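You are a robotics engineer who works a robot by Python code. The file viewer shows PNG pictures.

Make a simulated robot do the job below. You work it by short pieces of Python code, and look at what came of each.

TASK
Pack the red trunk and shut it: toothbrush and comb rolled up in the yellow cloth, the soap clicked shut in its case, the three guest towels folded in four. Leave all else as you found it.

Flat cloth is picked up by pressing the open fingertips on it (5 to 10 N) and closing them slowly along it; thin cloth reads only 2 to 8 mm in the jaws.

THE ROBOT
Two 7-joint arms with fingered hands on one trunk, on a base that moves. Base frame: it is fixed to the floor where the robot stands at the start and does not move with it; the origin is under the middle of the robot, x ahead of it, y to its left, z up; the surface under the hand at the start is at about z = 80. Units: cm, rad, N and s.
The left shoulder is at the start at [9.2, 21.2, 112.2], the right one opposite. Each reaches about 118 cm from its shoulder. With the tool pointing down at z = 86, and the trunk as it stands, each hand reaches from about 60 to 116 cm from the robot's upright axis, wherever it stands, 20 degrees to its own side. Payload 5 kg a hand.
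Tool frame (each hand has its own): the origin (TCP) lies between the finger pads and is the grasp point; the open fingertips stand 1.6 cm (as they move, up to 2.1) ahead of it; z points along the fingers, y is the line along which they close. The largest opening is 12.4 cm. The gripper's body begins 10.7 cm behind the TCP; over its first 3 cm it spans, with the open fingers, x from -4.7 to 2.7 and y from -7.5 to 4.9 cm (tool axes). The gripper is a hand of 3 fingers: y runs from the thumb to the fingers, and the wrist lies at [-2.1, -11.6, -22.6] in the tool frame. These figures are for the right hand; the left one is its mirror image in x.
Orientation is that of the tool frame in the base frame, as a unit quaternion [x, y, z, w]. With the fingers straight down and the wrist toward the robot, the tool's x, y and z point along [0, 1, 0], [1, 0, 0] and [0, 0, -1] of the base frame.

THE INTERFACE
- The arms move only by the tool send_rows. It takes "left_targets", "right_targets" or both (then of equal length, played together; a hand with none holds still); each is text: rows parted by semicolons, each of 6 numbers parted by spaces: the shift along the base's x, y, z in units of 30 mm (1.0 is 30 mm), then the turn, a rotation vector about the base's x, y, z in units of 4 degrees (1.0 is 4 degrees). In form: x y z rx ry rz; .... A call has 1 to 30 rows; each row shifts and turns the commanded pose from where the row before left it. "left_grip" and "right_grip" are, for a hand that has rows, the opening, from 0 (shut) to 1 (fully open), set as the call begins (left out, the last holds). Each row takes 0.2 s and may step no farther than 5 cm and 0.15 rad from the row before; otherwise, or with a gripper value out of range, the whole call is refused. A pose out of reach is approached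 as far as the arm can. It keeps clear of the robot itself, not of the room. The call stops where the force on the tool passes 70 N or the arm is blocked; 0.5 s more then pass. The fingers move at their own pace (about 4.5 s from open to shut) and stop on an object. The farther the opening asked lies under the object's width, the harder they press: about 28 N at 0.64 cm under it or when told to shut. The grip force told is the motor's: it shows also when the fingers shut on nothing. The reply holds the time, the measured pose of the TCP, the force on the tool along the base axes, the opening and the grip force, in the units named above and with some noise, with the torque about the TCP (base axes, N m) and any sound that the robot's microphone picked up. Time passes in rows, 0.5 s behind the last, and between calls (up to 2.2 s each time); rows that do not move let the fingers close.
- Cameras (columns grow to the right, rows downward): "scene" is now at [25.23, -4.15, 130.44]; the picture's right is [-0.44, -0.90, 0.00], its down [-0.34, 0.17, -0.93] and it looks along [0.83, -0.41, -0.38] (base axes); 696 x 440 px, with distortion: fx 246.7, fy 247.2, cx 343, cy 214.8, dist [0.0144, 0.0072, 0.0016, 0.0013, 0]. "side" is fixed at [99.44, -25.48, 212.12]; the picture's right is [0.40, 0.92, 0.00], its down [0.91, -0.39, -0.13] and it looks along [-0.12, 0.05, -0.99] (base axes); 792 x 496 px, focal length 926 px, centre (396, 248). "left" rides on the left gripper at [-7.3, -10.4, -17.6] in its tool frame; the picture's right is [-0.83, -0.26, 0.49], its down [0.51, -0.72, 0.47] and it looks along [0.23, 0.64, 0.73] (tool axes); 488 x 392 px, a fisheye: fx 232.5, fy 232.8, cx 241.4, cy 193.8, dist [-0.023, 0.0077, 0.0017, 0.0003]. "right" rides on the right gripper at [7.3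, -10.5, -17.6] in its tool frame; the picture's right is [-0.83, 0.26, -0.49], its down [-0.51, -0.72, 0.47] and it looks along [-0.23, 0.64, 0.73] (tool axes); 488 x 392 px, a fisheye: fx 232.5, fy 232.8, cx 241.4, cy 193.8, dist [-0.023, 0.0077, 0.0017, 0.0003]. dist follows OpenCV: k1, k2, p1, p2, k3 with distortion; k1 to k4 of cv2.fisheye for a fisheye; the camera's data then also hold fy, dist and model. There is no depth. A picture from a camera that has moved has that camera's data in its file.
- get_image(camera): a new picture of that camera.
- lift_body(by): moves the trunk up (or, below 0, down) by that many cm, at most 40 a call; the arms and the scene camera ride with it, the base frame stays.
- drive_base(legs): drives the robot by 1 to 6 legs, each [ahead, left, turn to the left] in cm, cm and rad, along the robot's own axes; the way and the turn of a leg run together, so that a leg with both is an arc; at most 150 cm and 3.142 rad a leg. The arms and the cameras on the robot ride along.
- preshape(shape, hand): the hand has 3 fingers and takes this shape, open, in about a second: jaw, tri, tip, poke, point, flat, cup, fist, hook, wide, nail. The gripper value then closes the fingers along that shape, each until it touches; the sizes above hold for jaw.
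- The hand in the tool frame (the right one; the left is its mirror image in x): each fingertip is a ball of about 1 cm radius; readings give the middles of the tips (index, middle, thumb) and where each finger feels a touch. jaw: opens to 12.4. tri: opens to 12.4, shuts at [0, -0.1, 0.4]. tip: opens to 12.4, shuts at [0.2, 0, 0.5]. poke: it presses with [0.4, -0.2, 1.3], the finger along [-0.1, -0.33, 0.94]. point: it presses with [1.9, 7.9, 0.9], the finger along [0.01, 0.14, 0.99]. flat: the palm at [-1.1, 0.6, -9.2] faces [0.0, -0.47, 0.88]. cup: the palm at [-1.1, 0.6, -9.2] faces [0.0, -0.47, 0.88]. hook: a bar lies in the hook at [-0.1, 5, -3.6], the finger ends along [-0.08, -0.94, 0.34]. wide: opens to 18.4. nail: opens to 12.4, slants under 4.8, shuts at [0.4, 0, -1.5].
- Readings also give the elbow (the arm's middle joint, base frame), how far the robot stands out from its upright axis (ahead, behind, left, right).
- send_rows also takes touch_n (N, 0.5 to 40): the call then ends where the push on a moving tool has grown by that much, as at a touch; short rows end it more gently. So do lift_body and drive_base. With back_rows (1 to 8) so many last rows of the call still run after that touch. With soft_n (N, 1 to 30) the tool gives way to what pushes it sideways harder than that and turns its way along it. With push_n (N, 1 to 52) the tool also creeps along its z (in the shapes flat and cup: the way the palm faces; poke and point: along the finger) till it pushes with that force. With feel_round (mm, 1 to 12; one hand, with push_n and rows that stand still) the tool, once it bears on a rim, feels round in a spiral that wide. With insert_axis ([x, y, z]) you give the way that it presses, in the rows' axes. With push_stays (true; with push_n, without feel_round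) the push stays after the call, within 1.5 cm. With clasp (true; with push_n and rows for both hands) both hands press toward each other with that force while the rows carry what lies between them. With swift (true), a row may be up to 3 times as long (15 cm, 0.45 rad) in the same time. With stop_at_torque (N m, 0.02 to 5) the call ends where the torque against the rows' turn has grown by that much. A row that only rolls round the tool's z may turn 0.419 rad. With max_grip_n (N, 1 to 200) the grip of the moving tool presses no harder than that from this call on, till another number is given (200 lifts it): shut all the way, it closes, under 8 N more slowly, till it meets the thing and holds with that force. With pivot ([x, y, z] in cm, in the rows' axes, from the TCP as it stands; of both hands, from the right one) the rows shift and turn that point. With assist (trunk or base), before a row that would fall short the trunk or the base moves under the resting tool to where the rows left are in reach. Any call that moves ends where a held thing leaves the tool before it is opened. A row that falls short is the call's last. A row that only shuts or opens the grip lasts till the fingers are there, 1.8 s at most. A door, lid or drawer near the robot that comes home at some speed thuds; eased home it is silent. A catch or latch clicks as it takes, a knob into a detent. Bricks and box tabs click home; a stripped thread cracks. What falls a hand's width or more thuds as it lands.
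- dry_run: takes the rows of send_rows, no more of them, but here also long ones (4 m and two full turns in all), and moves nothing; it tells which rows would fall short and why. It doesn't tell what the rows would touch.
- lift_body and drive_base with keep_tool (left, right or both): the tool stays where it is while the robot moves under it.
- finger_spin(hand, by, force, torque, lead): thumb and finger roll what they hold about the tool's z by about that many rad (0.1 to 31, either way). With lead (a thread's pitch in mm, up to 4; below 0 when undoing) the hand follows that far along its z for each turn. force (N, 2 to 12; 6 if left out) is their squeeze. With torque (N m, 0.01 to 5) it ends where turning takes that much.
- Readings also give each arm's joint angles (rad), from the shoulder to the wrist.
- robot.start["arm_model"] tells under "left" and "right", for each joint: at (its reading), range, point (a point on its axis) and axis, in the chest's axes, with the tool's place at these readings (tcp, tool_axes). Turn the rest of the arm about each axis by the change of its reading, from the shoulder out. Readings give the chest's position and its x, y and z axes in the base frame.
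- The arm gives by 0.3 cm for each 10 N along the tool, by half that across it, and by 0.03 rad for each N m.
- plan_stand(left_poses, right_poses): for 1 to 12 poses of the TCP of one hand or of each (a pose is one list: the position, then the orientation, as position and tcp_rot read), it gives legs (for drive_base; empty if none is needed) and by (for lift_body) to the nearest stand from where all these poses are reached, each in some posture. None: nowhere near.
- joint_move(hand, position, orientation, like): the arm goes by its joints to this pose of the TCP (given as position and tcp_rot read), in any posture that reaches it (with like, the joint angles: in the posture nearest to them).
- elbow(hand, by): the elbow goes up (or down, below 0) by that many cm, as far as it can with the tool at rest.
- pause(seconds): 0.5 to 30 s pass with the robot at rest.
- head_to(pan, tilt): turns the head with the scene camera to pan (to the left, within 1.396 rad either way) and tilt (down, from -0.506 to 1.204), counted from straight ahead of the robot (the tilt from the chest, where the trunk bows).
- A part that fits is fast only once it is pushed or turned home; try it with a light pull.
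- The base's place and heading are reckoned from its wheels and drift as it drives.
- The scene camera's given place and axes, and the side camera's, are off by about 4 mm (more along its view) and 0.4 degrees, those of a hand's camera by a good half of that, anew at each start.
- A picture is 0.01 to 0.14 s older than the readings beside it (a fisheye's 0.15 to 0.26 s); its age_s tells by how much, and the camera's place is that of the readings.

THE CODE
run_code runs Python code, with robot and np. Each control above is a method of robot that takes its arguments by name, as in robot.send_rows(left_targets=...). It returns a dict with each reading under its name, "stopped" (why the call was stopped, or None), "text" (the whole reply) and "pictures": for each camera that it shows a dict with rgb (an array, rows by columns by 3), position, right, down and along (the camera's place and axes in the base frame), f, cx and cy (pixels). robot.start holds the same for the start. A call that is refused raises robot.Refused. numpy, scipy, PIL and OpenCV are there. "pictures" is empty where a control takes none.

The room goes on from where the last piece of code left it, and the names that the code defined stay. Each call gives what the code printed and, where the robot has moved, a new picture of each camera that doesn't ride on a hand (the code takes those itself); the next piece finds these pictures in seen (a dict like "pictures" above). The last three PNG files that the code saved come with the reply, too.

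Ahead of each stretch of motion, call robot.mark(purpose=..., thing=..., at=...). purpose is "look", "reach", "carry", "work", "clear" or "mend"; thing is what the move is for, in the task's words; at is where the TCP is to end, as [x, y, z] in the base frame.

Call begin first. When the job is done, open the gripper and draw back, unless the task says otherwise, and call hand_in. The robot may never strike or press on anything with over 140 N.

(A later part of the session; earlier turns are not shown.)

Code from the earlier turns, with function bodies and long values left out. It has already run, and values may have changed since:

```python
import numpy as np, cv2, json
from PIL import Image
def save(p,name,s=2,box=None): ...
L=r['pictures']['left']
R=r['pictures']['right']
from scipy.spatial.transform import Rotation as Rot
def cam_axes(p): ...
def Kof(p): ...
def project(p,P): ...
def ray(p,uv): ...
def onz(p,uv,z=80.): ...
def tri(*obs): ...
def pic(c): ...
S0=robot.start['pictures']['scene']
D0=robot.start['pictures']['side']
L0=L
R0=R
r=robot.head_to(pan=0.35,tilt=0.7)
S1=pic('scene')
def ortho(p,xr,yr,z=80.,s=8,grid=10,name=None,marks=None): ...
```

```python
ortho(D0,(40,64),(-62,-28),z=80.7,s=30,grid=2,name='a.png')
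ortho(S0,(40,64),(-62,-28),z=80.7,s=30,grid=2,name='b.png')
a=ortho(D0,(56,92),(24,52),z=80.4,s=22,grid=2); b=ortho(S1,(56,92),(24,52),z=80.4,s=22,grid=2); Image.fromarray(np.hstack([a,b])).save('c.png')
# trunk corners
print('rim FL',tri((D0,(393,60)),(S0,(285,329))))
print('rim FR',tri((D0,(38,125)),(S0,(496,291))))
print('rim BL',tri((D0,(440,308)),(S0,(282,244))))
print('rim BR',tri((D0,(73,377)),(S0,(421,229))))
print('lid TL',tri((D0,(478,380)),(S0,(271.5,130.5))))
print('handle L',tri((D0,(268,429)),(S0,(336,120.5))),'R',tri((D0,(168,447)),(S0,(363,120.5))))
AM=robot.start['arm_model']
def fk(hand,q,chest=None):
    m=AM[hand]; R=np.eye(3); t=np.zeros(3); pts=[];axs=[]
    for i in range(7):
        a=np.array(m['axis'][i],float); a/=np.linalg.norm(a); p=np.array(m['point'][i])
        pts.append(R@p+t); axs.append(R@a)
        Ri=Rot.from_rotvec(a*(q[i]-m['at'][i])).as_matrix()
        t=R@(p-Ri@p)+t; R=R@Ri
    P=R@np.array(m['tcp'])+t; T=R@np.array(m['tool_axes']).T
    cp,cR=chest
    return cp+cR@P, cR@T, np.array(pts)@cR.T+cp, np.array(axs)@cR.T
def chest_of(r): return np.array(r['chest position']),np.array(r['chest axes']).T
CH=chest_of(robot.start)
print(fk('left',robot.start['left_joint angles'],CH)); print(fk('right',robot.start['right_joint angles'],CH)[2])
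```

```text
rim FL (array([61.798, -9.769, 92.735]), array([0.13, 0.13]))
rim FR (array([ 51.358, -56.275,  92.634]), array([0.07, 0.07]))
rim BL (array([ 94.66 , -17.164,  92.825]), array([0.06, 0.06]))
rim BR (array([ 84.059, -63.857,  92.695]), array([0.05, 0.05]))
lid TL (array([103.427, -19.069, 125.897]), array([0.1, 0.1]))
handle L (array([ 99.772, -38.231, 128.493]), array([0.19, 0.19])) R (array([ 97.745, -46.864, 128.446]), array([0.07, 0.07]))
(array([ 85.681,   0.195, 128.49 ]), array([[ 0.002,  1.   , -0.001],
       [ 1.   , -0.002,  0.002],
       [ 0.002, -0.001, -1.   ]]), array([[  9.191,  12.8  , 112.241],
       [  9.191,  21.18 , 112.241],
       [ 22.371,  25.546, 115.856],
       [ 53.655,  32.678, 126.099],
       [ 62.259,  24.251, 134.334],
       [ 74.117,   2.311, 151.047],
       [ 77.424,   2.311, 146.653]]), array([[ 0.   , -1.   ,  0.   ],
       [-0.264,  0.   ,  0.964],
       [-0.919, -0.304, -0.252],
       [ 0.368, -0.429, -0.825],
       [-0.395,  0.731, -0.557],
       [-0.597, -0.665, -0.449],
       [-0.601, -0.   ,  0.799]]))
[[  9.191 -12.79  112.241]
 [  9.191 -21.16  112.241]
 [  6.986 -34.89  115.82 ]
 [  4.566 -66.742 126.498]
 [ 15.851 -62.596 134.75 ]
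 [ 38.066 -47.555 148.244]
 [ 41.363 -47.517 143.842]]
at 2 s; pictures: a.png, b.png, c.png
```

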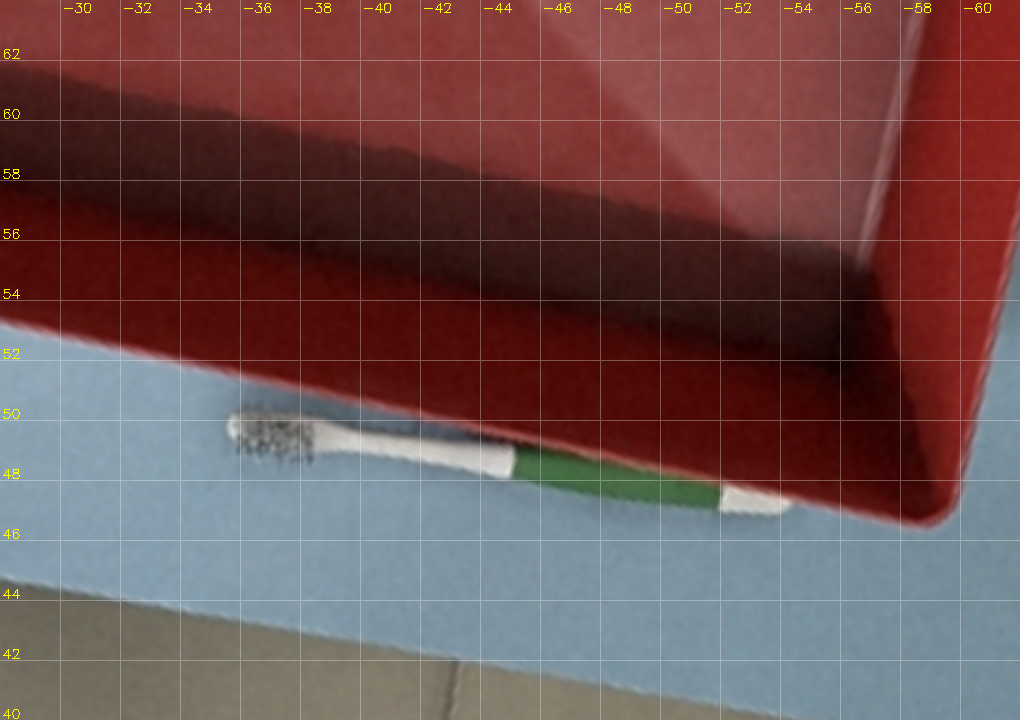

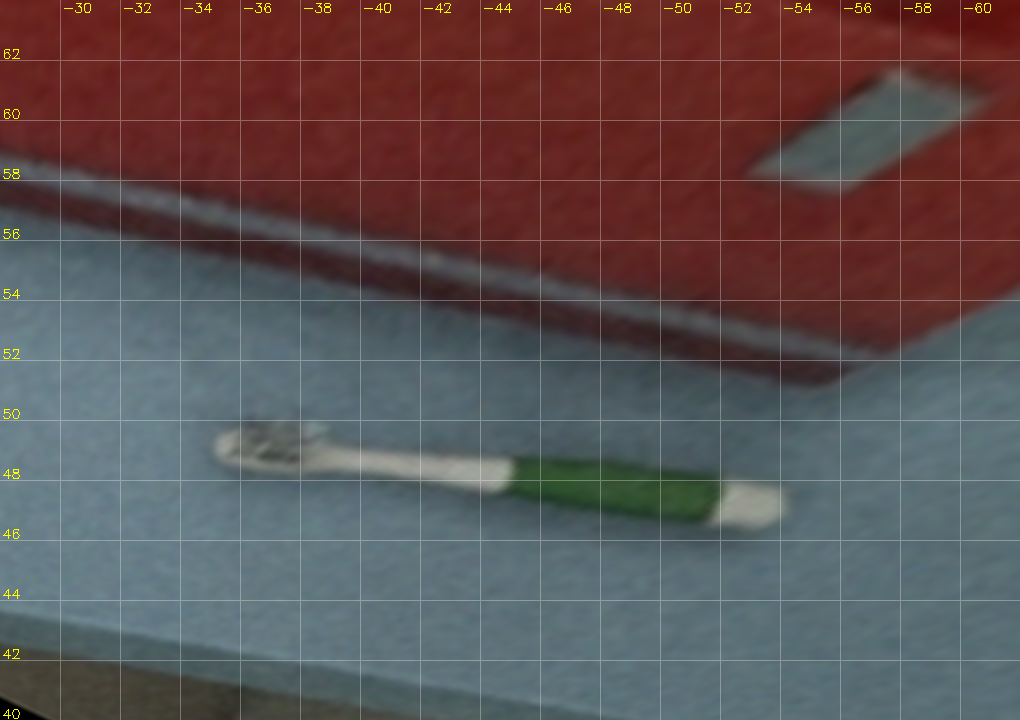

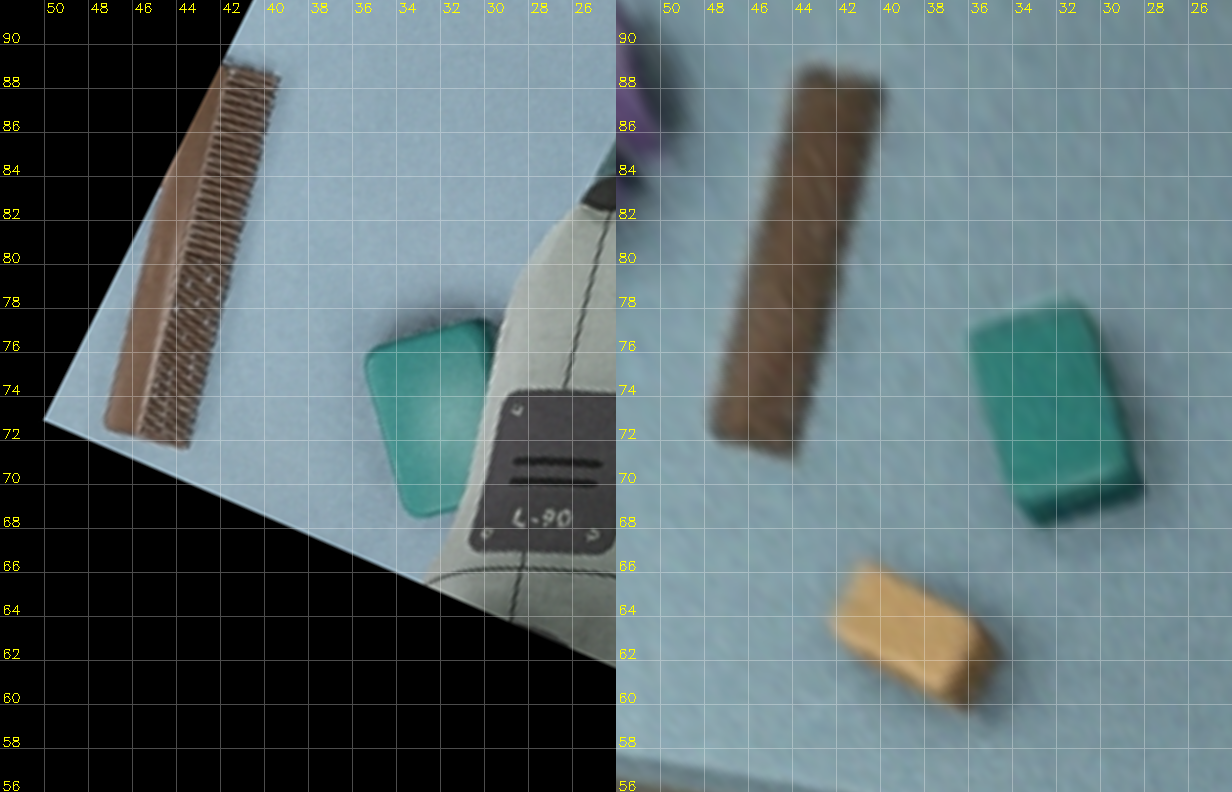

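```python
from scipy.optimize import least_squares
RD=np.array([[0,1,0],[1,0,0],[0,0,-1.]]).T
def ori(yaw=0,pitch=0,roll=0):
    # yaw about z (deg); pitch>0: fingers point forward(+tool y side rises); roll about the closing line
    return Rot.from_euler('z',yaw,degrees=True).as_matrix()@Rot.from_euler('y',-pitch,degrees=True).as_matrix()@Rot.from_euler('x',roll,degrees=True).as_matrix()@RD
def quat(R): return Rot.from_matrix(R).as_quat().tolist()
def ik(hand,P,R,q0,chest,w=0.05):
    rg=np.array(AM[hand]['range']); q0=np.clip(q0,rg[:,0]+.03,rg[:,1]-.03)
    def f(q):
        p,T,_,_=fk(hand,q,chest); return np.r_[p-P,30*Rot.from_matrix(T@R.T).as_rotvec(),w*(q-q0)]
    s=least_squares(f,q0,bounds=(rg[:,0]+.02,rg[:,1]-.02),max_nfev=40)
    return s.x,np.linalg.norm(s.fun[:6])
ql=np.array(robot.start['left_joint angles']); qr=np.array(robot.start['right_joint angles'])
for yaw in (0,-45,-90,45):
  print('left yaw',yaw)
  for x in (45,55,65,80,95,110):
    row=[]
    for y in (-30,-15,0,15,30,50):
        q,e=ik('left',np.array([x,y,82.]),ori(yaw),ql,CH); el=fk('left',q,CH)[2][3]
        row.append('%4.1f(%3d,%3d,%3d)'%(e,*el))
    print(x,' '.join(row))
```

```text
left yaw 0
45  0.0( 54, 10,101)  0.0( 55, 25,102)  3.7( 53, 38,115)  8.7( 40, 55,123)  7.0( 11, 69,111)  0.0( -6, 66,118)
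55  0.0( 55, 14,100)  0.0( 53, 29, 96)  0.0( 47, 45, 97)  0.8( 36, 60,110)  0.0( 17, 68,106)  0.0(  3, 68,113)
65  0.0( 55, 16,100)  0.0( 54, 30, 98)  0.0( 48, 45, 98)  0.0( 37, 58,102)  0.0( 25, 66,107)  0.0( 13, 68,111)
80  0.0( 55, 14,102)  0.0( 54, 29,100)  0.0( 50, 42, 99)  0.0( 43, 53,101)  0.0( 34, 60,104)  0.0( 26, 65,107)
95  0.0( 53,  5,105)  0.0( 56, 22,103)  0.0( 53, 35,101)  0.0( 49, 44, 99)  0.0( 43, 51, 98)  0.0( 39, 55, 99)
110  8.1( 51,  0,107)  2.9( 53,  4,108)  0.0( 56, 16,106)  0.0( 55, 29,104)  0.0( 54, 35,104)  2.0( 54, 36,108)
left yaw -45
45  0.0( 54, 20, 97)  0.0( 51, 36, 96)  3.3( 45, 52,108)  4.7( 27, 65,114)  0.7(  6, 69,111)  0.0( -3, 67,116)
55  0.0( 55, 23, 98)  0.0( 50, 37, 95)  0.0( 42, 53, 98)  0.0( 28, 64,105)  0.0( 15, 68,110)  0.0(  6, 68,115)
65  0.0( 55, 23, 99)  0.0( 51, 37, 97)  0.0( 44, 51, 99)  0.0( 33, 61,103)  0.0( 23, 66,106)  0.0( 15, 68,110)
80  0.0( 55, 20,100)  0.0( 53, 33, 99)  0.0( 48, 45, 99)  0.0( 40, 54, 97)  0.0( 34, 60,100)  0.0( 29, 63,101)
95  0.0( 54,  8,104)  0.0( 55, 24,100)  0.0( 53, 36, 99)  0.0( 48, 44, 98)  0.0( 45, 48, 97)  0.0( 45, 50,100)
110  8.9( 52,  1,107)  4.6( 55,  8,107)  2.3( 56, 15,108)  1.7( 56, 22,108)  3.1( 56, 30,108)  7.5( 53, 39,108)
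left yaw -90
45  0.0( 54, 24, 95)  0.0( 49, 39, 92)  0.0( 39, 54, 95)  0.0( 25, 65,104)  0.0( 13, 68,111)  0.0(  4, 68,112)
55  0.0( 54, 24, 95)  0.0( 50, 39, 95)  0.0( 41, 52, 95)  0.0( 31, 62,100)  0.0( 21, 67,107)  0.0( 13, 68,111)
65  0.0( 54, 22, 95)  0.0( 50, 36, 94)  0.0( 44, 48, 93)  0.0( 36, 57, 95)  0.0( 28, 63,100)  0.0( 23, 66,105)
80  0.0( 54, 15, 97)  0.0( 53, 29, 95)  0.0( 49, 40, 95)  0.0( 44, 48, 95)  0.0( 40, 55, 99)  0.0( 38, 57,100)
95  3.4( 52,  1,108)  0.0( 55, 12,104)  0.0( 55, 27,101)  0.0( 53, 35,102)  0.0( 52, 38,102)  3.7( 52, 41,108)
110 14.2( 53,  3,108) 10.7( 55,  9,108)  8.7( 56, 16,108)  8.5( 56, 23,108)  9.9( 56, 30,108) 14.2( 53, 38,109)
left yaw 45
45  0.0( 53,  2,113)  0.0( 56, 15,114)  0.0( 56, 31,114)  4.8( 49, 42,125)  7.3( 31, 62,120)  1.0(  0, 68,110)
55  0.0( 54,  6,111)  0.0( 57, 20,112)  0.0( 54, 35,111)  0.0( 45, 52,108)  0.0( 28, 64,105)  0.0( 10, 69,111)
65  0.0( 54,  7,107)  0.0( 57, 22,108)  0.0( 54, 37,107)  0.0( 45, 51,102)  0.0( 33, 61,103)  0.0( 18, 68,110)
80  0.0( 53,  4,103)  0.0( 55, 19,100)  0.0( 53, 34, 99)  0.0( 48, 46,100)  0.0( 40, 56,102)  0.0( 30, 63,106)
95  4.1( 52,  0,107)  0.0( 55, 11,105)  0.0( 55, 26,103)  0.0( 52, 38,102)  0.0( 48, 47,102)  0.0( 42, 54,101)
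110 12.9( 52,  0,107)  6.8( 52,  1,108)  2.6( 54,  7,108)  0.0( 56, 14,108)  0.0( 56, 28,106)  1.5( 55, 32,108)
at 2 s; pictures: none, as the robot has not moved
```

```python
print('right wall foot',onz(R0,[(180,350),(162,390)],0))
from scipy.spatial.transform import Slerp
ST={'r':r}
def upd(r):
    if 'left_position' in r: ST['r']=r
    return r
def pose(h):
    r=ST['r']; return np.array(r[h+'_position'],float),Rot.from_quat(r[h+'_tcp_rot']).as_matrix()
def ypr(R):
    e=Rot.from_matrix(R@RD.T).as_euler('ZYX',degrees=True); return np.round([e[0],-e[1],e[2]],1)
def show(r,hands=('left','right')):
    upd(r); print('t',r['time'],'stopped:',r['stopped'])
    for h in hands:
        print(' ',h,r[h+'_position'],'ypr',ypr(pose(h)[1]),'F',r[h+'_wrist_force'],'w',r[h+'_gripper_width'],'gf',r[h+'_gripper_force'],'elb',r[h+'_elbow'])
    known=('time','left_position','left_tcp','left_wrist_force:','left_moment','left_gripper','left_shape','left_fingertips','left_joint','left_elbow','right_position','right_tcp','right_wrist_force:','right_moment','right_gripper','right_shape','right_fingertips','right_joint','right_elbow','trunk travel','robot x','stands out','chest','head pan')
    for l in r['text'].split('\n'):
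        if l.strip() and not l.startswith(known): print('  >',l)
    return r
def dense(start,wps,rnd=4.):
    P=[start[0]]+[np.array(w[0],float) for w in wps]; Rs=[start[1]]
    for w in wps: Rs.append(Rs[-1] if (len(w)<2 or w[1] is None) else w[1])
    n=len(wps); u=np.linspace(0,n,n*100+1); P=np.array(P)
    pos=np.c_[[np.interp(u,np.arange(n+1),P[:,k]) for k in range(3)]].T
    for i in range(1,n):
        l0=np.linalg.norm(P[i]-P[i-1]); l1=np.linalg.norm(P[i+1]-P[i])
        if l0<1e-3 or l1<1e-3 or rnd<=0: continue
        a=int(100*min(rnd/l0,.5)); b=int(100*min(rnd/l1,.5))
        if a<1 or b<1: continue
        A=pos[i*100-a].copy(); B=pos[i*100+b].copy(); t=np.r_[np.linspace(0,.5,a+1)[:-1],np.linspace(.5,1,b+1)][:,None]
        pos[i*100-a:i*100+b+1]=(1-t)**2*A+2*t*(1-t)*P[i]+t*t*B
    return pos,Slerp(np.arange(n+1),Rot.from_matrix(np.array(Rs)))(u)
def plan(W,v=4.0,w=0.135,rnd=4.,ease=True,starts=None):
    # W: {hand:[(pos,R),...]}; same number of waypoints for both hands
    D={h:dense((starts or {}).get(h) or pose(h),W[h],rnd) for h in W}
    c=0
    for h,(p,R) in D.items():
        c=np.maximum(c,np.maximum(np.linalg.norm(np.diff(p,axis=0),axis=1)/v,(R[1:]*R[:-1].inv()).magnitude()/w))
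    s=np.r_[0,np.cumsum(c+1e-9)]; T=s[-1]
    if ease and T>2.5:
        n=int(np.ceil(T+1.6)); st=np.ones(n); st[0]=st[-1]=.4
        if n>4: st[1]=st[-2]=.8
    else: n=max(1,int(np.ceil(T))); st=np.ones(n)
    ss=np.r_[0,np.cumsum(st)]/st.sum()*T; idx=np.interp(ss,s,np.arange(len(s)))
    out={}
    for h,(p,R) in D.items():
        pp=np.c_[[np.interp(idx,np.arange(len(s)),p[:,k]) for k in range(3)]].T
        RR=Slerp(np.arange(len(s)),R)(np.clip(idx,0,len(s)-1))
        out[h]=np.c_[np.diff(pp,axis=0)/3,np.degrees((RR[1:]*RR[:-1].inv()).as_rotvec())/4]
    return out
def txt(rows): return '; '.join(' '.join('%.4f'%x for x in r_) for r_ in rows)
def dry(W,**k):
    o=plan(W,**k); n=len(next(iter(o.values())))
    if n>30: o=plan(W,**{**k,'v':k.get('v',4)*n/27,'w':k.get('w',.135)*n/27})
    r=robot.dry_run(**{h+'_targets':txt(o[h]) for h in o}); print(n,'rows:',r['text']); return r
def go(W,grip=None,v=4.0,w=0.135,rnd=4.,ease=True,hold=0,starts=None,quiet=False,**kw):
    o=plan(W,v,w,rnd,ease,starts)
    if hold: o={h:np.r_[o[h],np.zeros((hold,6))] for h in o}
    n=len(next(iter(o.values()))); m=int(np.ceil(n/30)); k=int(np.ceil(n/m))
    for i in range(0,n,k):
        a={h+'_targets':txt(o[h][i:i+k]) for h in o}
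        if grip and i==0:
            for h in grip: a[h+'_grip']=float(np.clip(grip[h]/12.4,0,1))
        r=upd(robot.send_rows(**a,**kw))
        if r['stopped']: break
    if not quiet or r['stopped']: show(r,tuple(W))
    return r
def still(hands,n,grip=None,**kw):
    a={h+'_targets':txt(np.zeros((n,6))) for h in hands}
    if grip:
        for h in grip: a[h+'_grip']=float(np.clip(grip[h]/12.4,0,1))
    return show(robot.send_rows(**a,**kw),hands)
def tips(h):
    p,R=pose(h); return p+np.array(ST['r'][h+'_fingertips'])@R.T
dry({'left':[((80.5,43.3,92),ori(-103)),((80.5,43.3,81),None)]})
dry({'right':[((45.5,-46,100),ori(-7,5)),((46,-46,81.5),None)]})
dry({'left':[((56.5,16,100),ori(-30)),((56.5,16,81.5),None)],'right':[((54,0,110),ori(10)),((54,0,81.5),None)]})
```

```text
right wall foot [[ 34.606 -80.576   0.   ]
 [  5.326 -78.948   0.   ]]
19 rows: every row is in reach
left fingertips at the last pose, as now bent (base frame): [[78.1, 36.6, 80.6], [80.5, 36.1, 80.5], [82.2, 50.3, 80.8]]
13 rows: right hand would fall short: row 8, 9, 10, 11 (row 8: joint 4 at its end (1 is at the shoulder); short by 2.0 cm and 0.017 rad; another posture of the arm reaches the last pose; with assist the robot looks for a place from which the rows are in reach)
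right fingertips at the last pose, as now bent (base frame): [[53.2, -46.0, 81.7], [53.0, -48.4, 81.6], [38.9, -45.1, 80.6]]
21 rows: every row is in reach
left fingertips at the last pose, as now bent (base frame): [[62.2, 11.7, 81.1], [63.4, 13.8, 81.0], [50.2, 19.6, 81.3]]
right fingertips at the last pose, as now bent (base frame): [[60.9, 2.1, 81.1], [61.4, -0.3, 81.0], [46.9, -1.3, 81.3]]
at 2 s; pictures: scene, side
```

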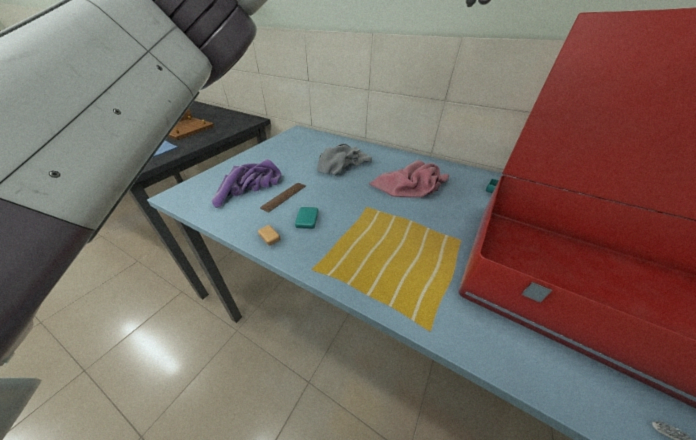

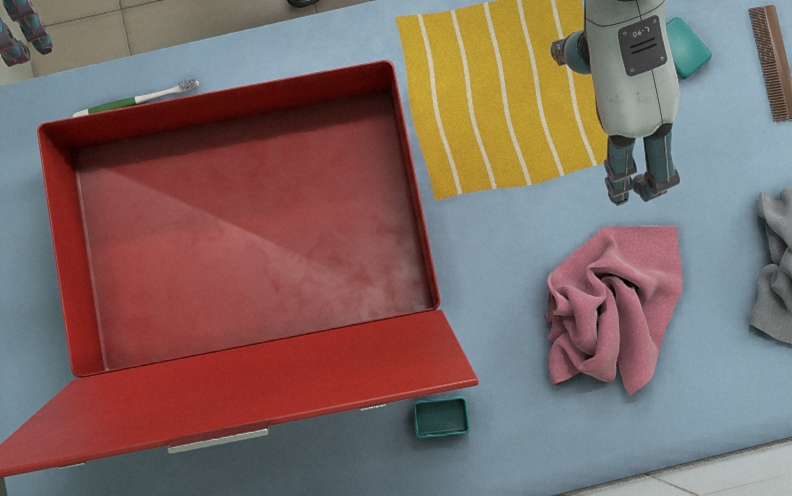

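```python
u=np.array([np.cos(np.radians(-10)),np.sin(np.radians(-10)),0]); vv=np.array([-u[1],u[0],0])
def onplane(p,uv,P0,n):
    d=ray(p,uv); t=((np.array(P0)-p['position'])@n)/(d@n); return p['position']+d*t[:,None]
print(onz(D0,[(792,437),(560,495)]))
c=onplane(S0,[(464,5),(447,130),(434,225)],(127,0,80),u); print(c,c@vv)
print(np.array([[34.6,-80.6,0],[5.3,-78.9,0],[36.4,-71.1,80],[4.6,-76,120]])@vv)
ortho(R0,(-30,80),(-110,0),z=0,s=8,name='a.png')
```

```text
[[130.292  21.68   80.   ]
 [124.576 -11.494  80.   ]]
[[110.015 -96.326 167.595]
 [109.771 -97.713 123.596]
 [109.616 -98.591  76.774]] [-75.759 -77.167 -78.058]
[-73.367 -76.781 -63.699 -74.047]
at 2 s; pictures: a.png
```

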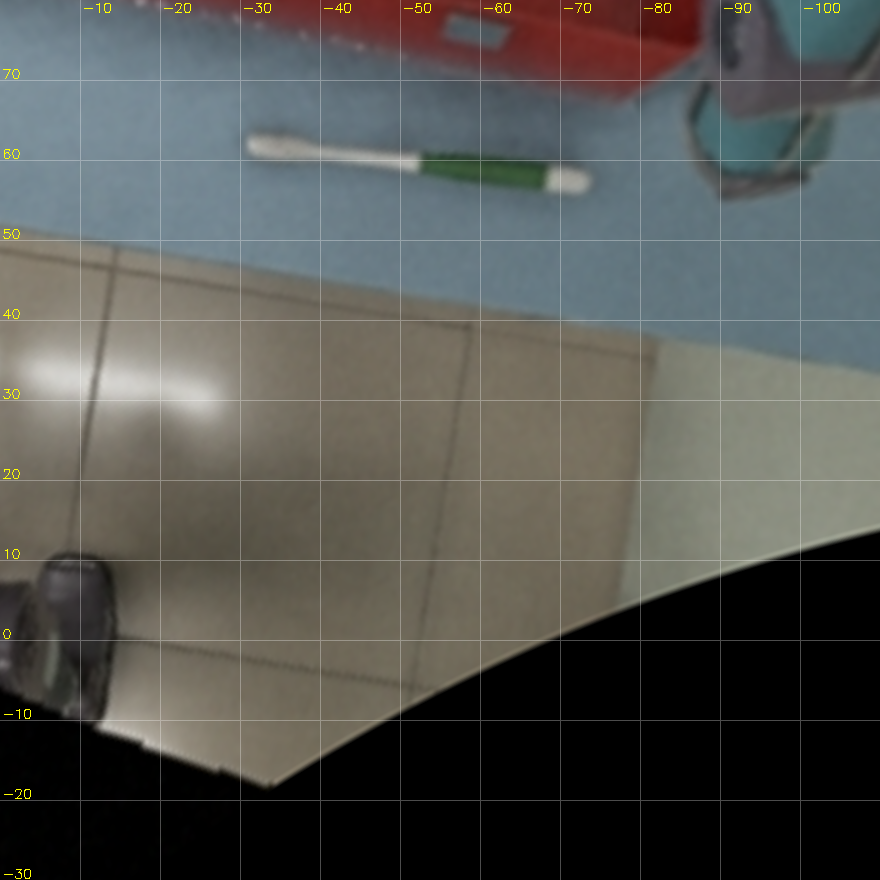

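```python
robot.mark(purpose='reach',thing='comb and toothbrush',at=[80.5,43.3,81])
r=show(robot.drive_base(legs=[[-4,18,-0.15]])); print(r['robot x, y, heading'],r['stands out'],r['chest position'])
r=show(robot.preshape(shape='nail',hand='left')); print(r['left_fingertips'])
S2=pic('scene'); D2=pic('side')
a=ortho(S2,(40,130),(-30,80),name='a.png',s=10)
save(pic('left'),'l.png')
```

```text
t 3.9 stopped: None
  left [82.07, 5.82, 128.52] ypr [-8.4 -0.   0.2] F [-0.1, -0.3, -0.2] w 12.35 gf 0.1 elb [55.12, 42.69, 126.11]
  right [39.82, -33.98, 125.69] ypr [-7.9 -0.   0.2] F [0.1, 0.1, 0.0] w 12.38 gf 0.0 elb [-7.8, -48.59, 126.52]
[-2.84, 17.96, -0.15] [95.0, 29.0, 42.0, 76.0] [4.72, 16.95, 113.36]
t 4.8 stopped: None
  left [82.09, 6.01, 128.53] ypr [-8.3 -0.   0.2] F [-0.1, -0.4, 0.0] w 11.6 gf 0.0 elb [55.08, 42.8, 126.09]
  right [39.8, -33.84, 125.73] ypr [-7.9 -0.   0. ] F [0.1, -0.1, -0.1] w 12.38 gf 0.1 elb [-7.8, -48.52, 126.48]
[[-0.08, 7.12, 0.36], [1.21, -0.33, -5.18], [-0.03, -7.18, 0.19]]
at 6 s; pictures: scene, side, a.png, l.png
```

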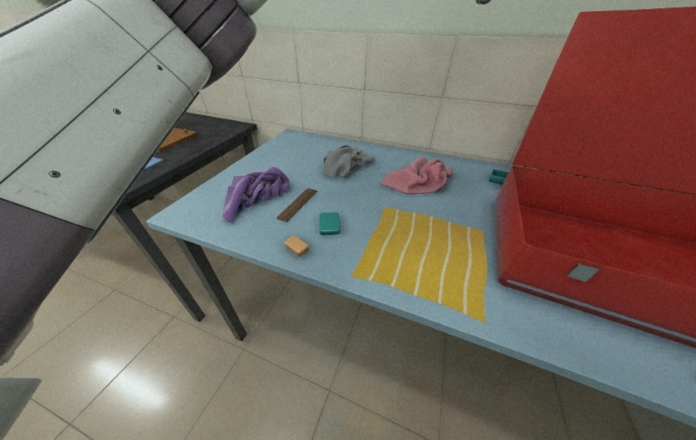

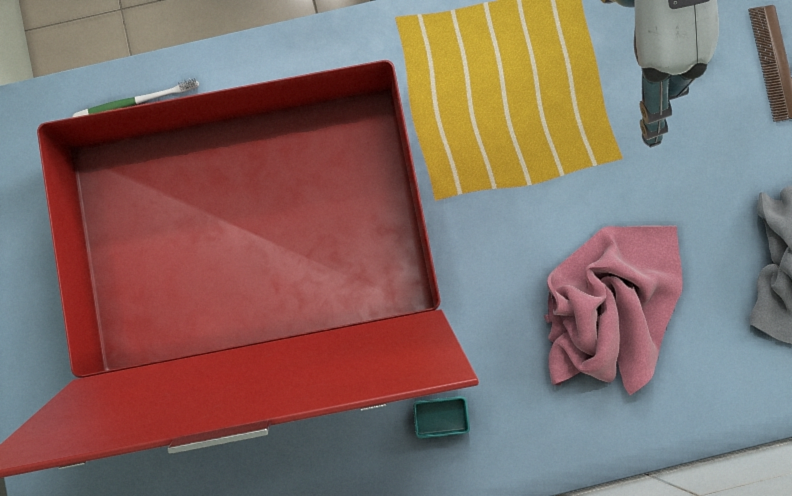

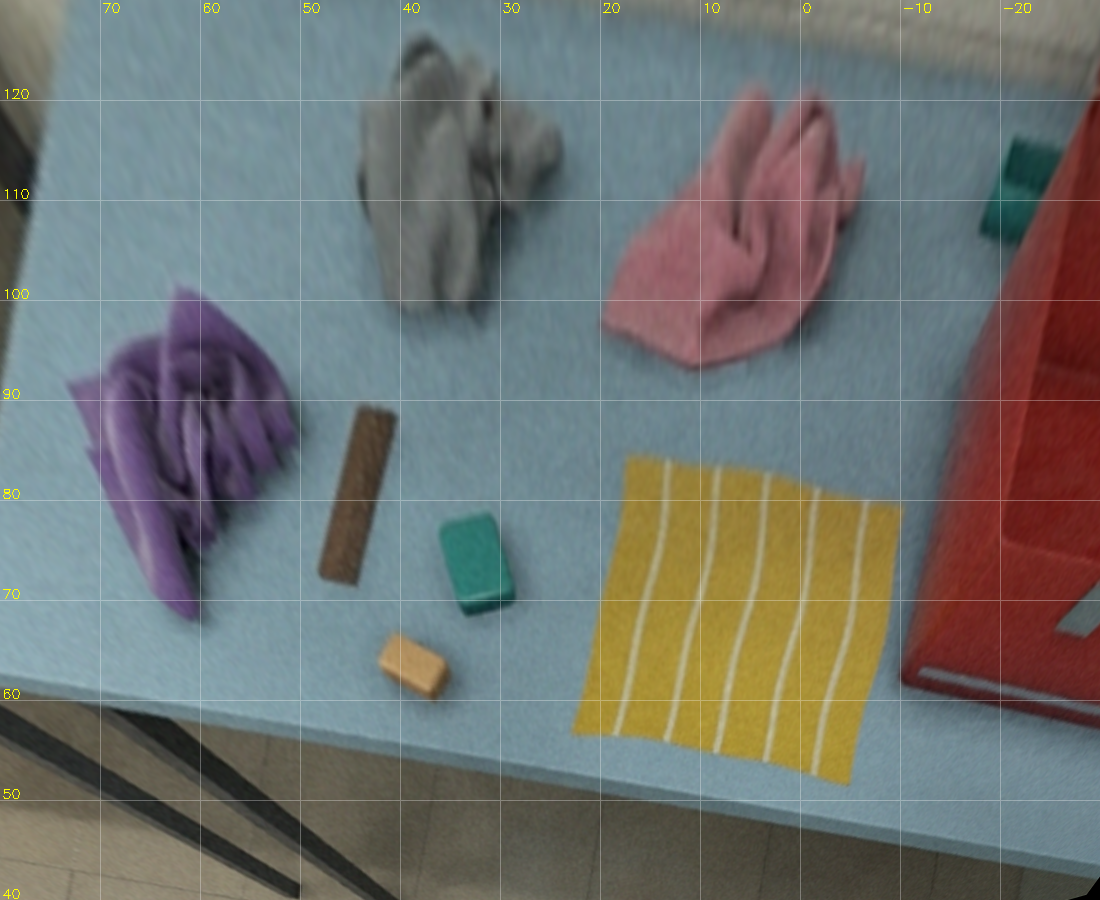

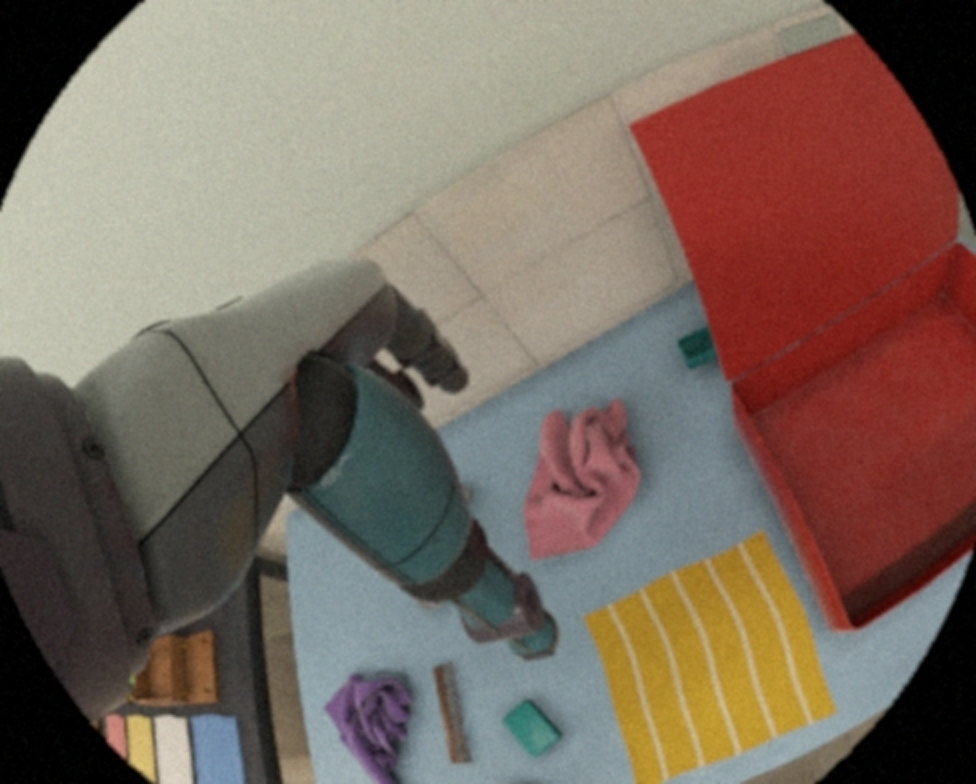

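```python
W={'left':[((82,30,106),ori(-70)),((80.4,43.5,88),ori(-103))],'right':[((42,-41,112),ori(-7,3)),((45,-46.2,97),ori(-7,6))]}
d=dry(W)
if 'every row' in d['text']:
    r=go(W,grip={'left':4.7,'right':5.0},rnd=10)
    print(r['left_fingertips'],r['right_fingertips'])
    L=pic('left');R=pic('right');save(L,'l.png');save(R,'r.png')
    a=ortho(L,(66,94),(30,56),z=80.4,s=25,grid=2,marks=tips('left')); b=ortho(R,(38,66),(-60,-30),z=80.7,s=25,grid=2,marks=tips('right')); Image.fromarray(np.hstack([a,b])).save('c.png')
```

```text
16 rows: every row is in reach
left fingertips at the last pose, as now bent (base frame): [[78.7, 36.5, 87.7], [81.8, 43.5, 93.6], [82.0, 50.5, 87.8]]
right fingertips at the last pose, as now bent (base frame): [[52.2, -46.2, 97.3], [52.0, -48.7, 97.2], [37.9, -45.4, 96.0]]
t 12.1 stopped: None
  left [80.42, 43.34, 88.0] ypr [-103.2    0.    -0.2] F [0.0, -0.5, -0.2] w 4.84 gf 0.0 elb [44.51, 68.5, 100.8]
  right [45.03, -46.29, 96.99] ypr [-7.   5.9  0.1] F [-0.1, 0.6, 0.1] w 5.08 gf 0.0 elb [-13.09, -48.19, 121.89]
  > left joints allow a turn about the tool's z of: [1.745, -4.014]
  > right joints allow a turn about the tool's z of: [1.571, 0.0]
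[[-0.35, 3.43, -1.41], [1.33, -0.37, -5.74], [-0.2, -3.44, -1.65]] [[0.8, 3.57, 0.46], [-1.59, 3.43, 0.36], [-0.04, -3.65, 0.3]]
at 12 s; pictures: scene, side, l.png, r.png, c.png
```

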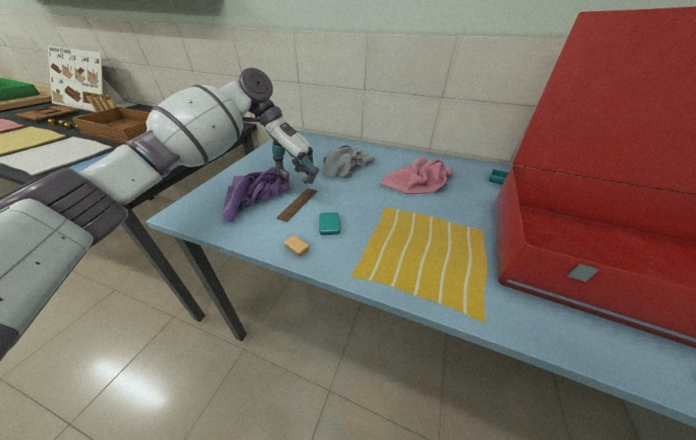

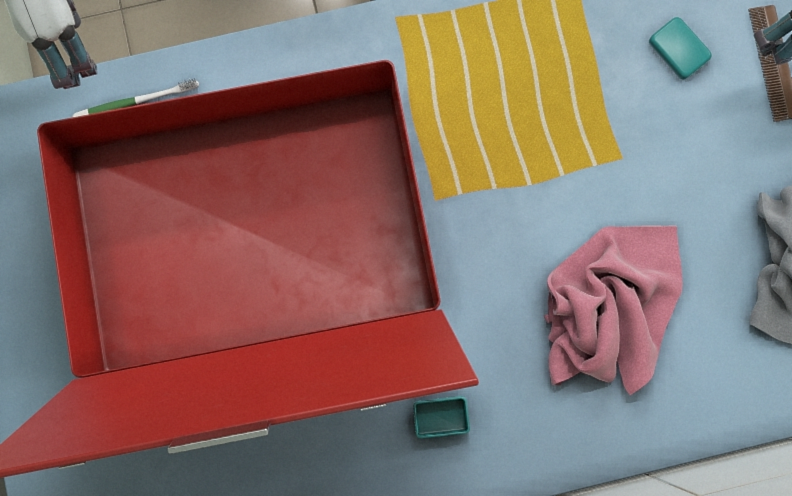

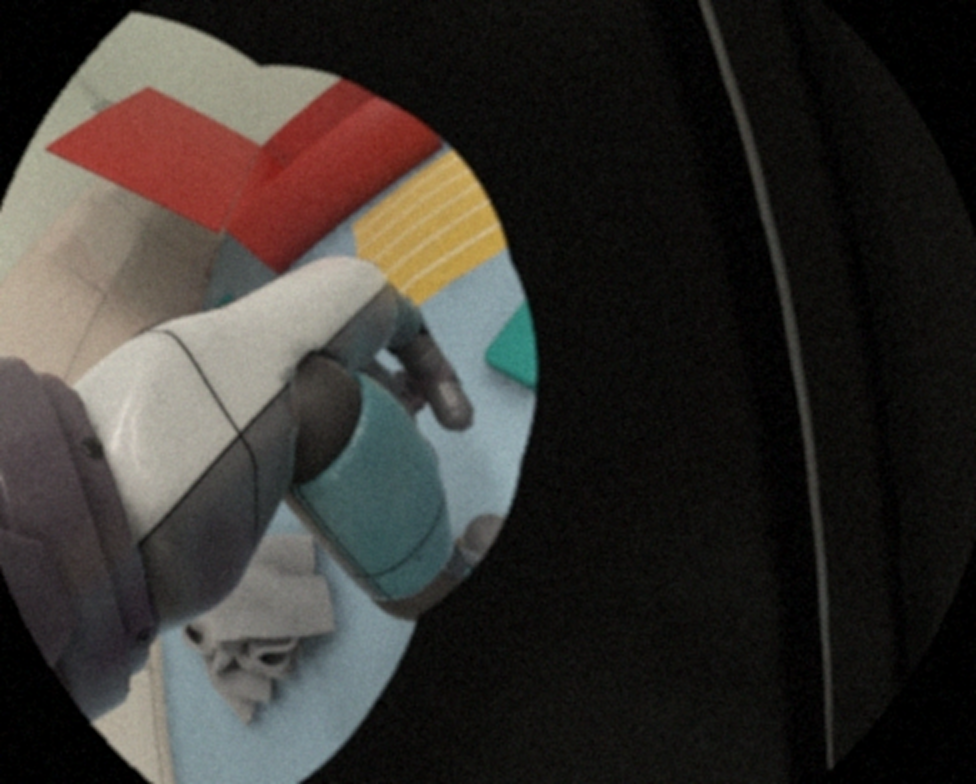

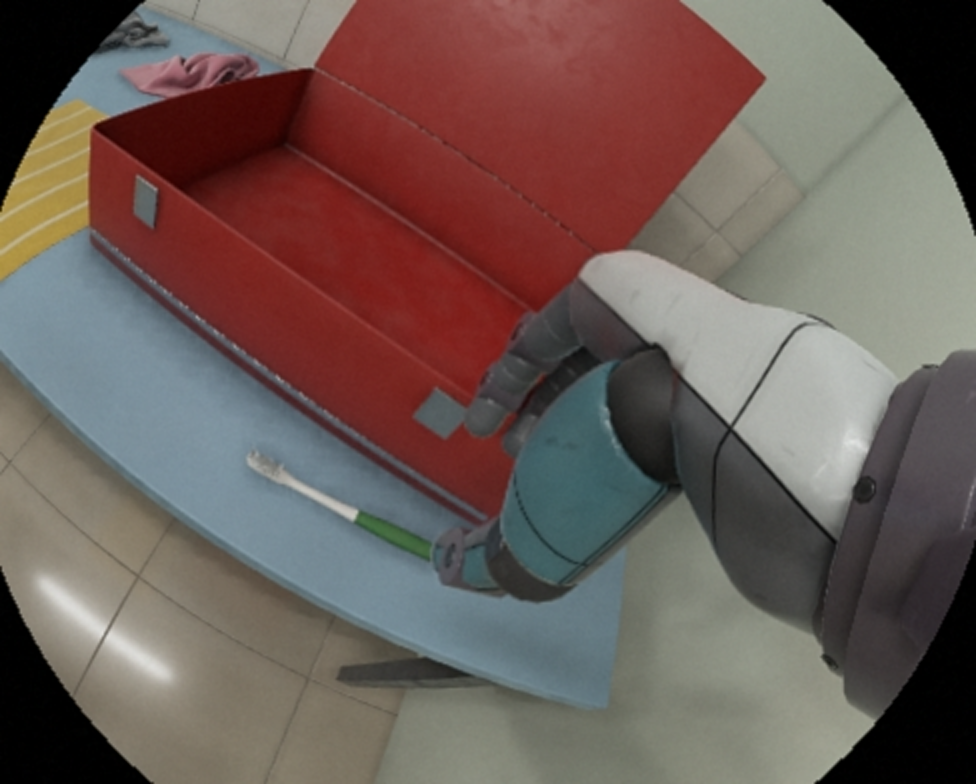

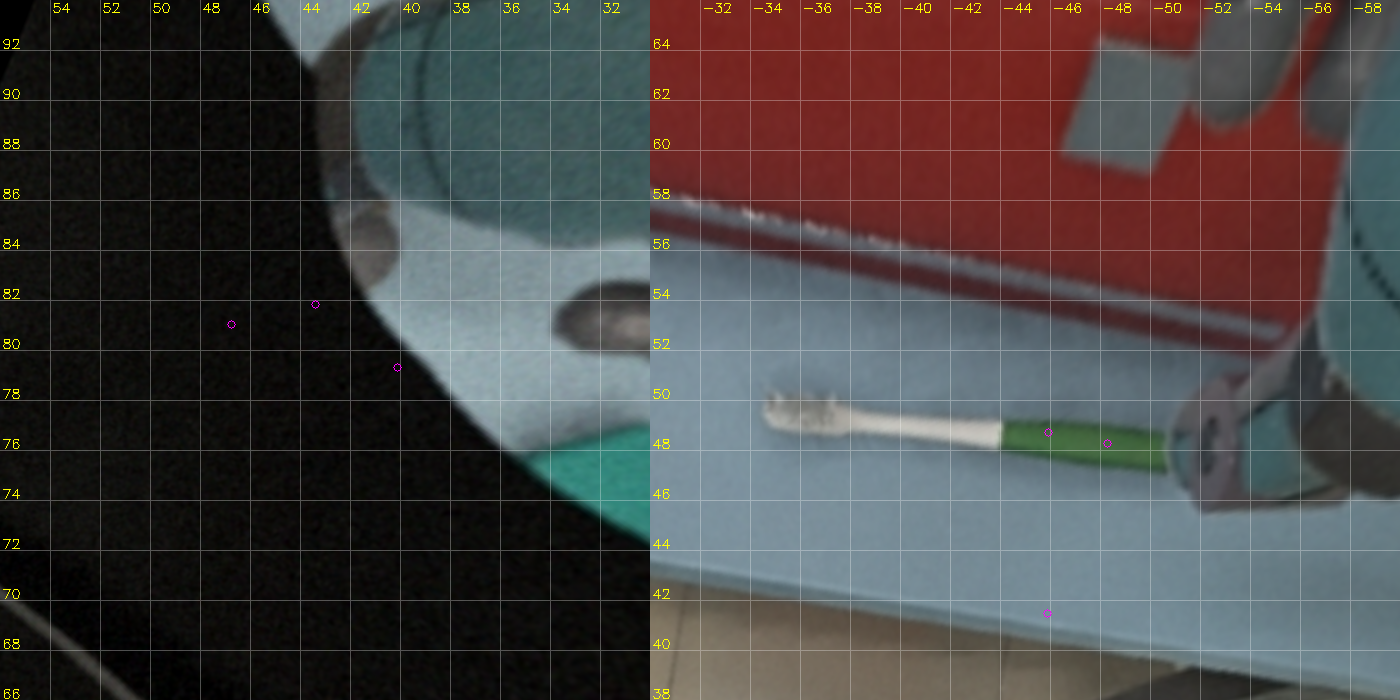

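```python
def zoom(p,box,s=6,pts=None,name=None,rad=None):
    im=np.ascontiguousarray(p['rgb']); x0,y0,x1,y1=[int(b) for b in box]
    x0=max(x0,0);y0=max(y0,0)
    im=cv2.resize(im[y0:y1,x0:x1],None,fx=s,fy=s,interpolation=cv2.INTER_CUBIC)
    if pts is not None:
        pts=np.atleast_2d(pts)
        for P,(a,b) in zip(pts,project(p,pts)):
            rr=3 if rad is None else int(rad*p['f']*s/np.linalg.norm(P-p['position']))
            cv2.circle(im,(int((a-x0+.5)*s),int((b-y0+.5)*s)),rr,(255,0,255),1)
    st=10 if s>=5 else 20
    for a in range((x0//st+1)*st,x1,st):
        cv2.line(im,(int((a-x0+.5)*s),0),(int((a-x0+.5)*s),6),(255,255,0),1); cv2.putText(im,str(a),(int((a-x0)*s)-8,18),0,.36,(255,255,0),1)
    for b in range((y0//st+1)*st,y1,st):
        cv2.line(im,(0,int((b-y0+.5)*s)),(6,int((b-y0+.5)*s)),(255,255,0),1); cv2.putText(im,str(b),(8,int((b-y0)*s)+6),0,.36,(255,255,0),1)
    if name: Image.fromarray(im).save(name)
    return im
def avg(c,n=4):
    ps=[pic(c) for i in range(n)]; p=dict(ps[-1]); p['rgb']=np.mean([q['rgb'] for q in ps],0).astype(np.uint8); return p
def cat(ims,name):
    h=max(i.shape[0] for i in ims); Image.fromarray(np.hstack([np.pad(i,((0,h-i.shape[0]),(0,4),(0,0))) for i in ims])).save(name)
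S=avg('scene');D=avg('side')
cat([zoom(S,(255,130,345,235),7,tips('left'),rad=1),zoom(D,(720,0,792,130),6,tips('left'),rad=1)],'a.png')
cat([zoom(D,(0,0,130,130),6,tips('right'),rad=1),zoom(R,(190,150,320,320),5,tips('right'),rad=1)],'b.png')
```

```text
at 12 s; pictures: a.png, b.png
```

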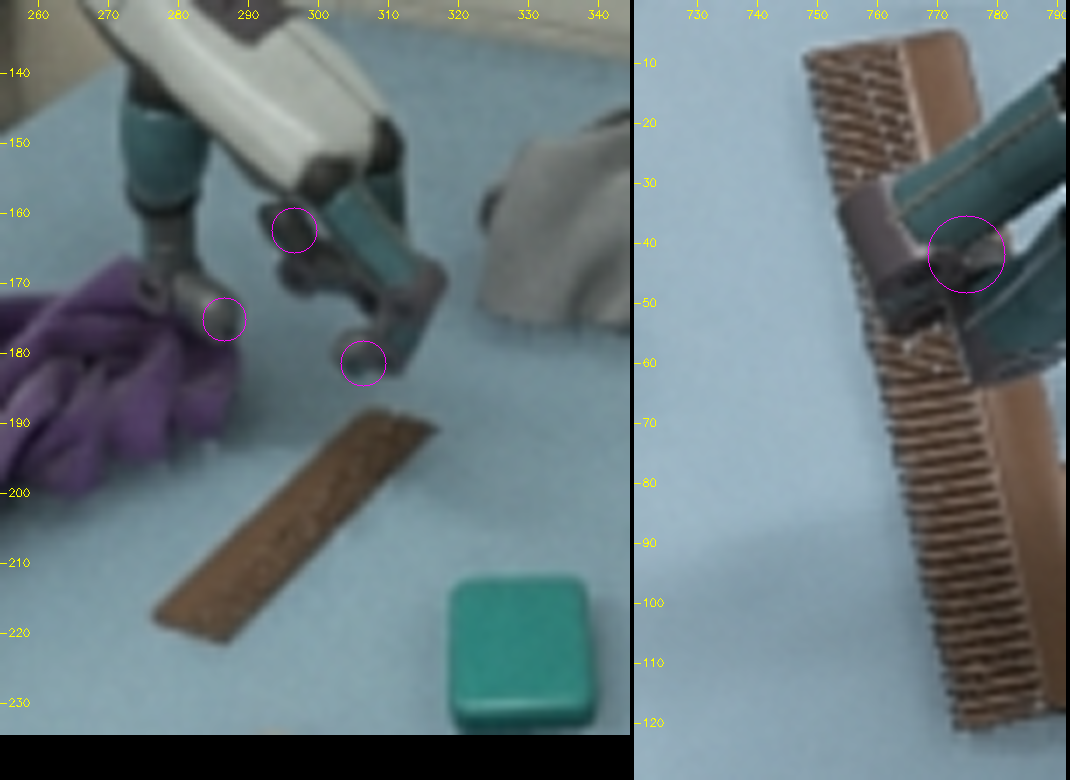

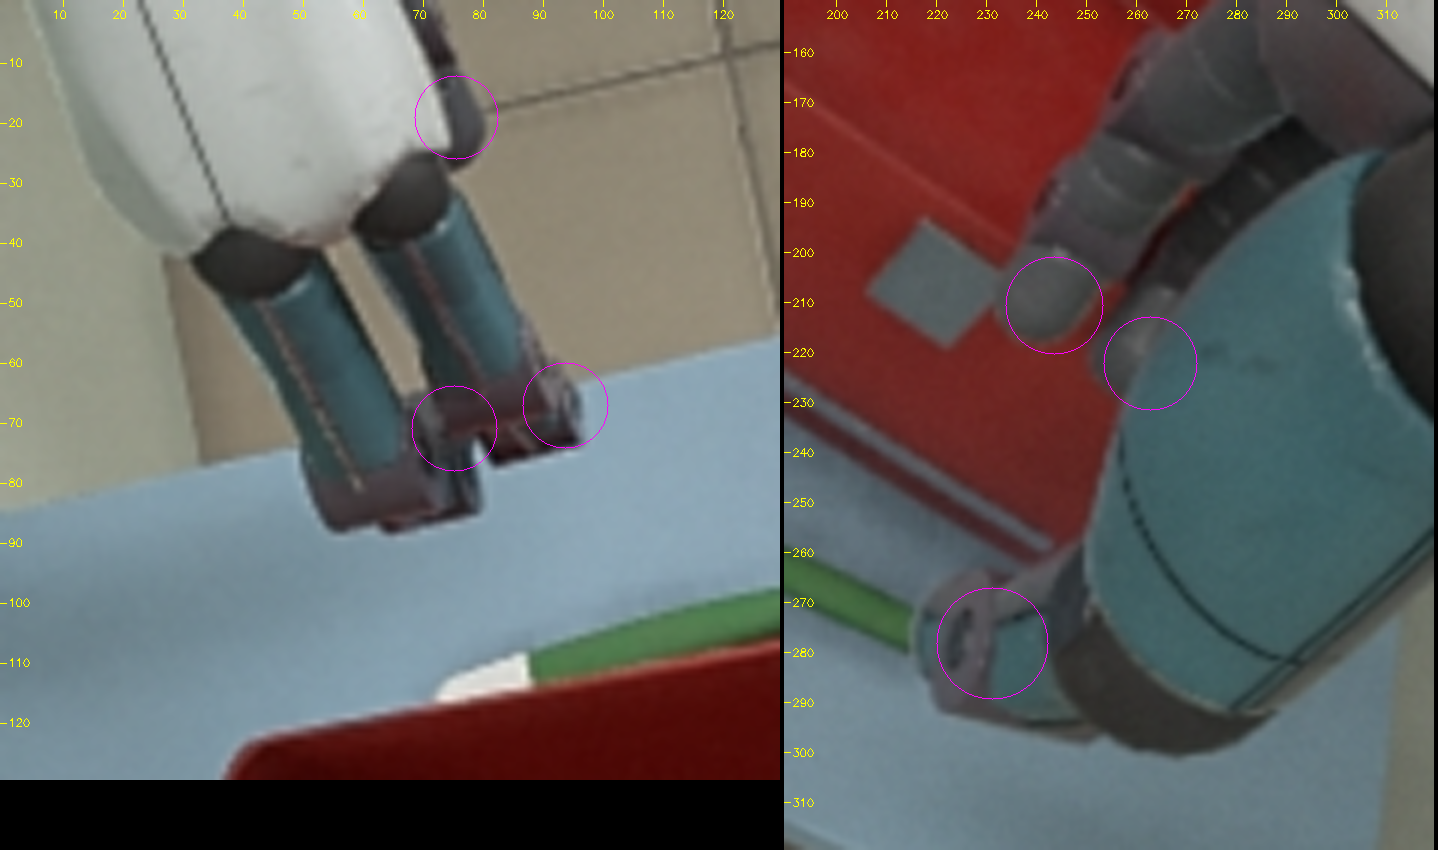

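```python
c=onz(S,np.array([(276,217.5),(287,221),(317,190.5),(307,188)])+[.5,.7],80.3); print(c,c.mean(0))
c=onz(D,[(747.5,8.5),(774,4),(773,121.5)],80.3); print(c,(c[1]+c[2])/2)
p,Rm=pose('right')
for uv,z in (((58,88),102),((70,88),99.5),((85,77),102)):
    X=onz(D,[uv],z)[0]; print(X,(X-p)@Rm)
print('brush',onz(R,[(125,230),(179,258),(215,274)],80.7),'wall foot',onz(R,[(200,243),(235,264)],80),'rim',onz(R,[(200,172),(235,197)],92.7))
print(onz(D,[(60,120),(130,106)],92.7))
```

```text
[[71.994 47.75  80.3  ]
 [71.191 44.015 80.3  ]
 [87.799 39.875 80.3  ]
 [88.545 43.638 80.3  ]] [79.883 43.819 80.3  ]
[[71.55  43.505 80.3  ]
 [72.488 47.43  80.3  ]
 [88.518 39.308 80.3  ]] [80.503 43.369 80.3  ]
[ 51.683 -50.017 102.   ] [-2.881  7.536 -4.261]
[ 51.196 -49.192  99.5  ] [-2.126  6.698 -1.833]
[ 51.694 -46.477 102.   ] [ 0.634  7.119 -4.297]
brush [[ 49.34  -34.922  80.7  ]
 [ 48.627 -44.232  80.7  ]
 [ 48.181 -50.577  80.7  ]] wall foot [[ 52.988 -47.163  80.   ]
 [ 51.571 -54.233  80.   ]] rim [[ 55.255 -41.152  92.7  ]
 [ 53.98  -46.573  92.7  ]]
[[ 51.85  -53.394  92.7  ]
 [ 53.753 -44.189  92.7  ]]
at 12 s; pictures: none, as the robot has not moved
```

```python
robot.mark(purpose='reach',thing='comb',at=[80.5,43.55,79.5])
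go({'left':[((80.5,43.6,81.3),ori(-103.3))]},v=3,quiet=True)
r=go({'left':[((80.5,43.6,78.2),ori(-103.3))]},v=0.3,ease=False,touch_n=3)
print(tips('left'))
S=avg('scene',2);D=avg('side',2)
cat([zoom(S,(255,140,345,235),7,tips('left'),rad=1),zoom(D,(720,0,792,130),6,tips('left'),rad=1)],'a.png')
```

```text
t 15.5 stopped: stopped in row 9 (left hand): the force on the tool changed by as much as was asked; the commanded pose now lies on the row's line, as far along as the tool got
  left [80.51, 43.66, 79.4] ypr [-103.2   -0.1    0.2] F [-0.1, -0.3, 0.7] w 4.78 gf 0.0 elb [43.29, 68.3, 97.61]
  > left_touch: [[-0.83, 2.94, -0.36], -, -]
  > left joints allow a turn about the tool's z of: [1.745, -4.014]
  > stopped in row 9 (left hand): the force on the tool changed by as much as was asked; the commanded pose now lies on the row's line, as far along as the tool got
[[79.379 40.399 80.8  ]
 [81.865 43.707 85.146]
 [81.095 47.052 81.058]]
at 16 s; pictures: scene, side, a.png
```

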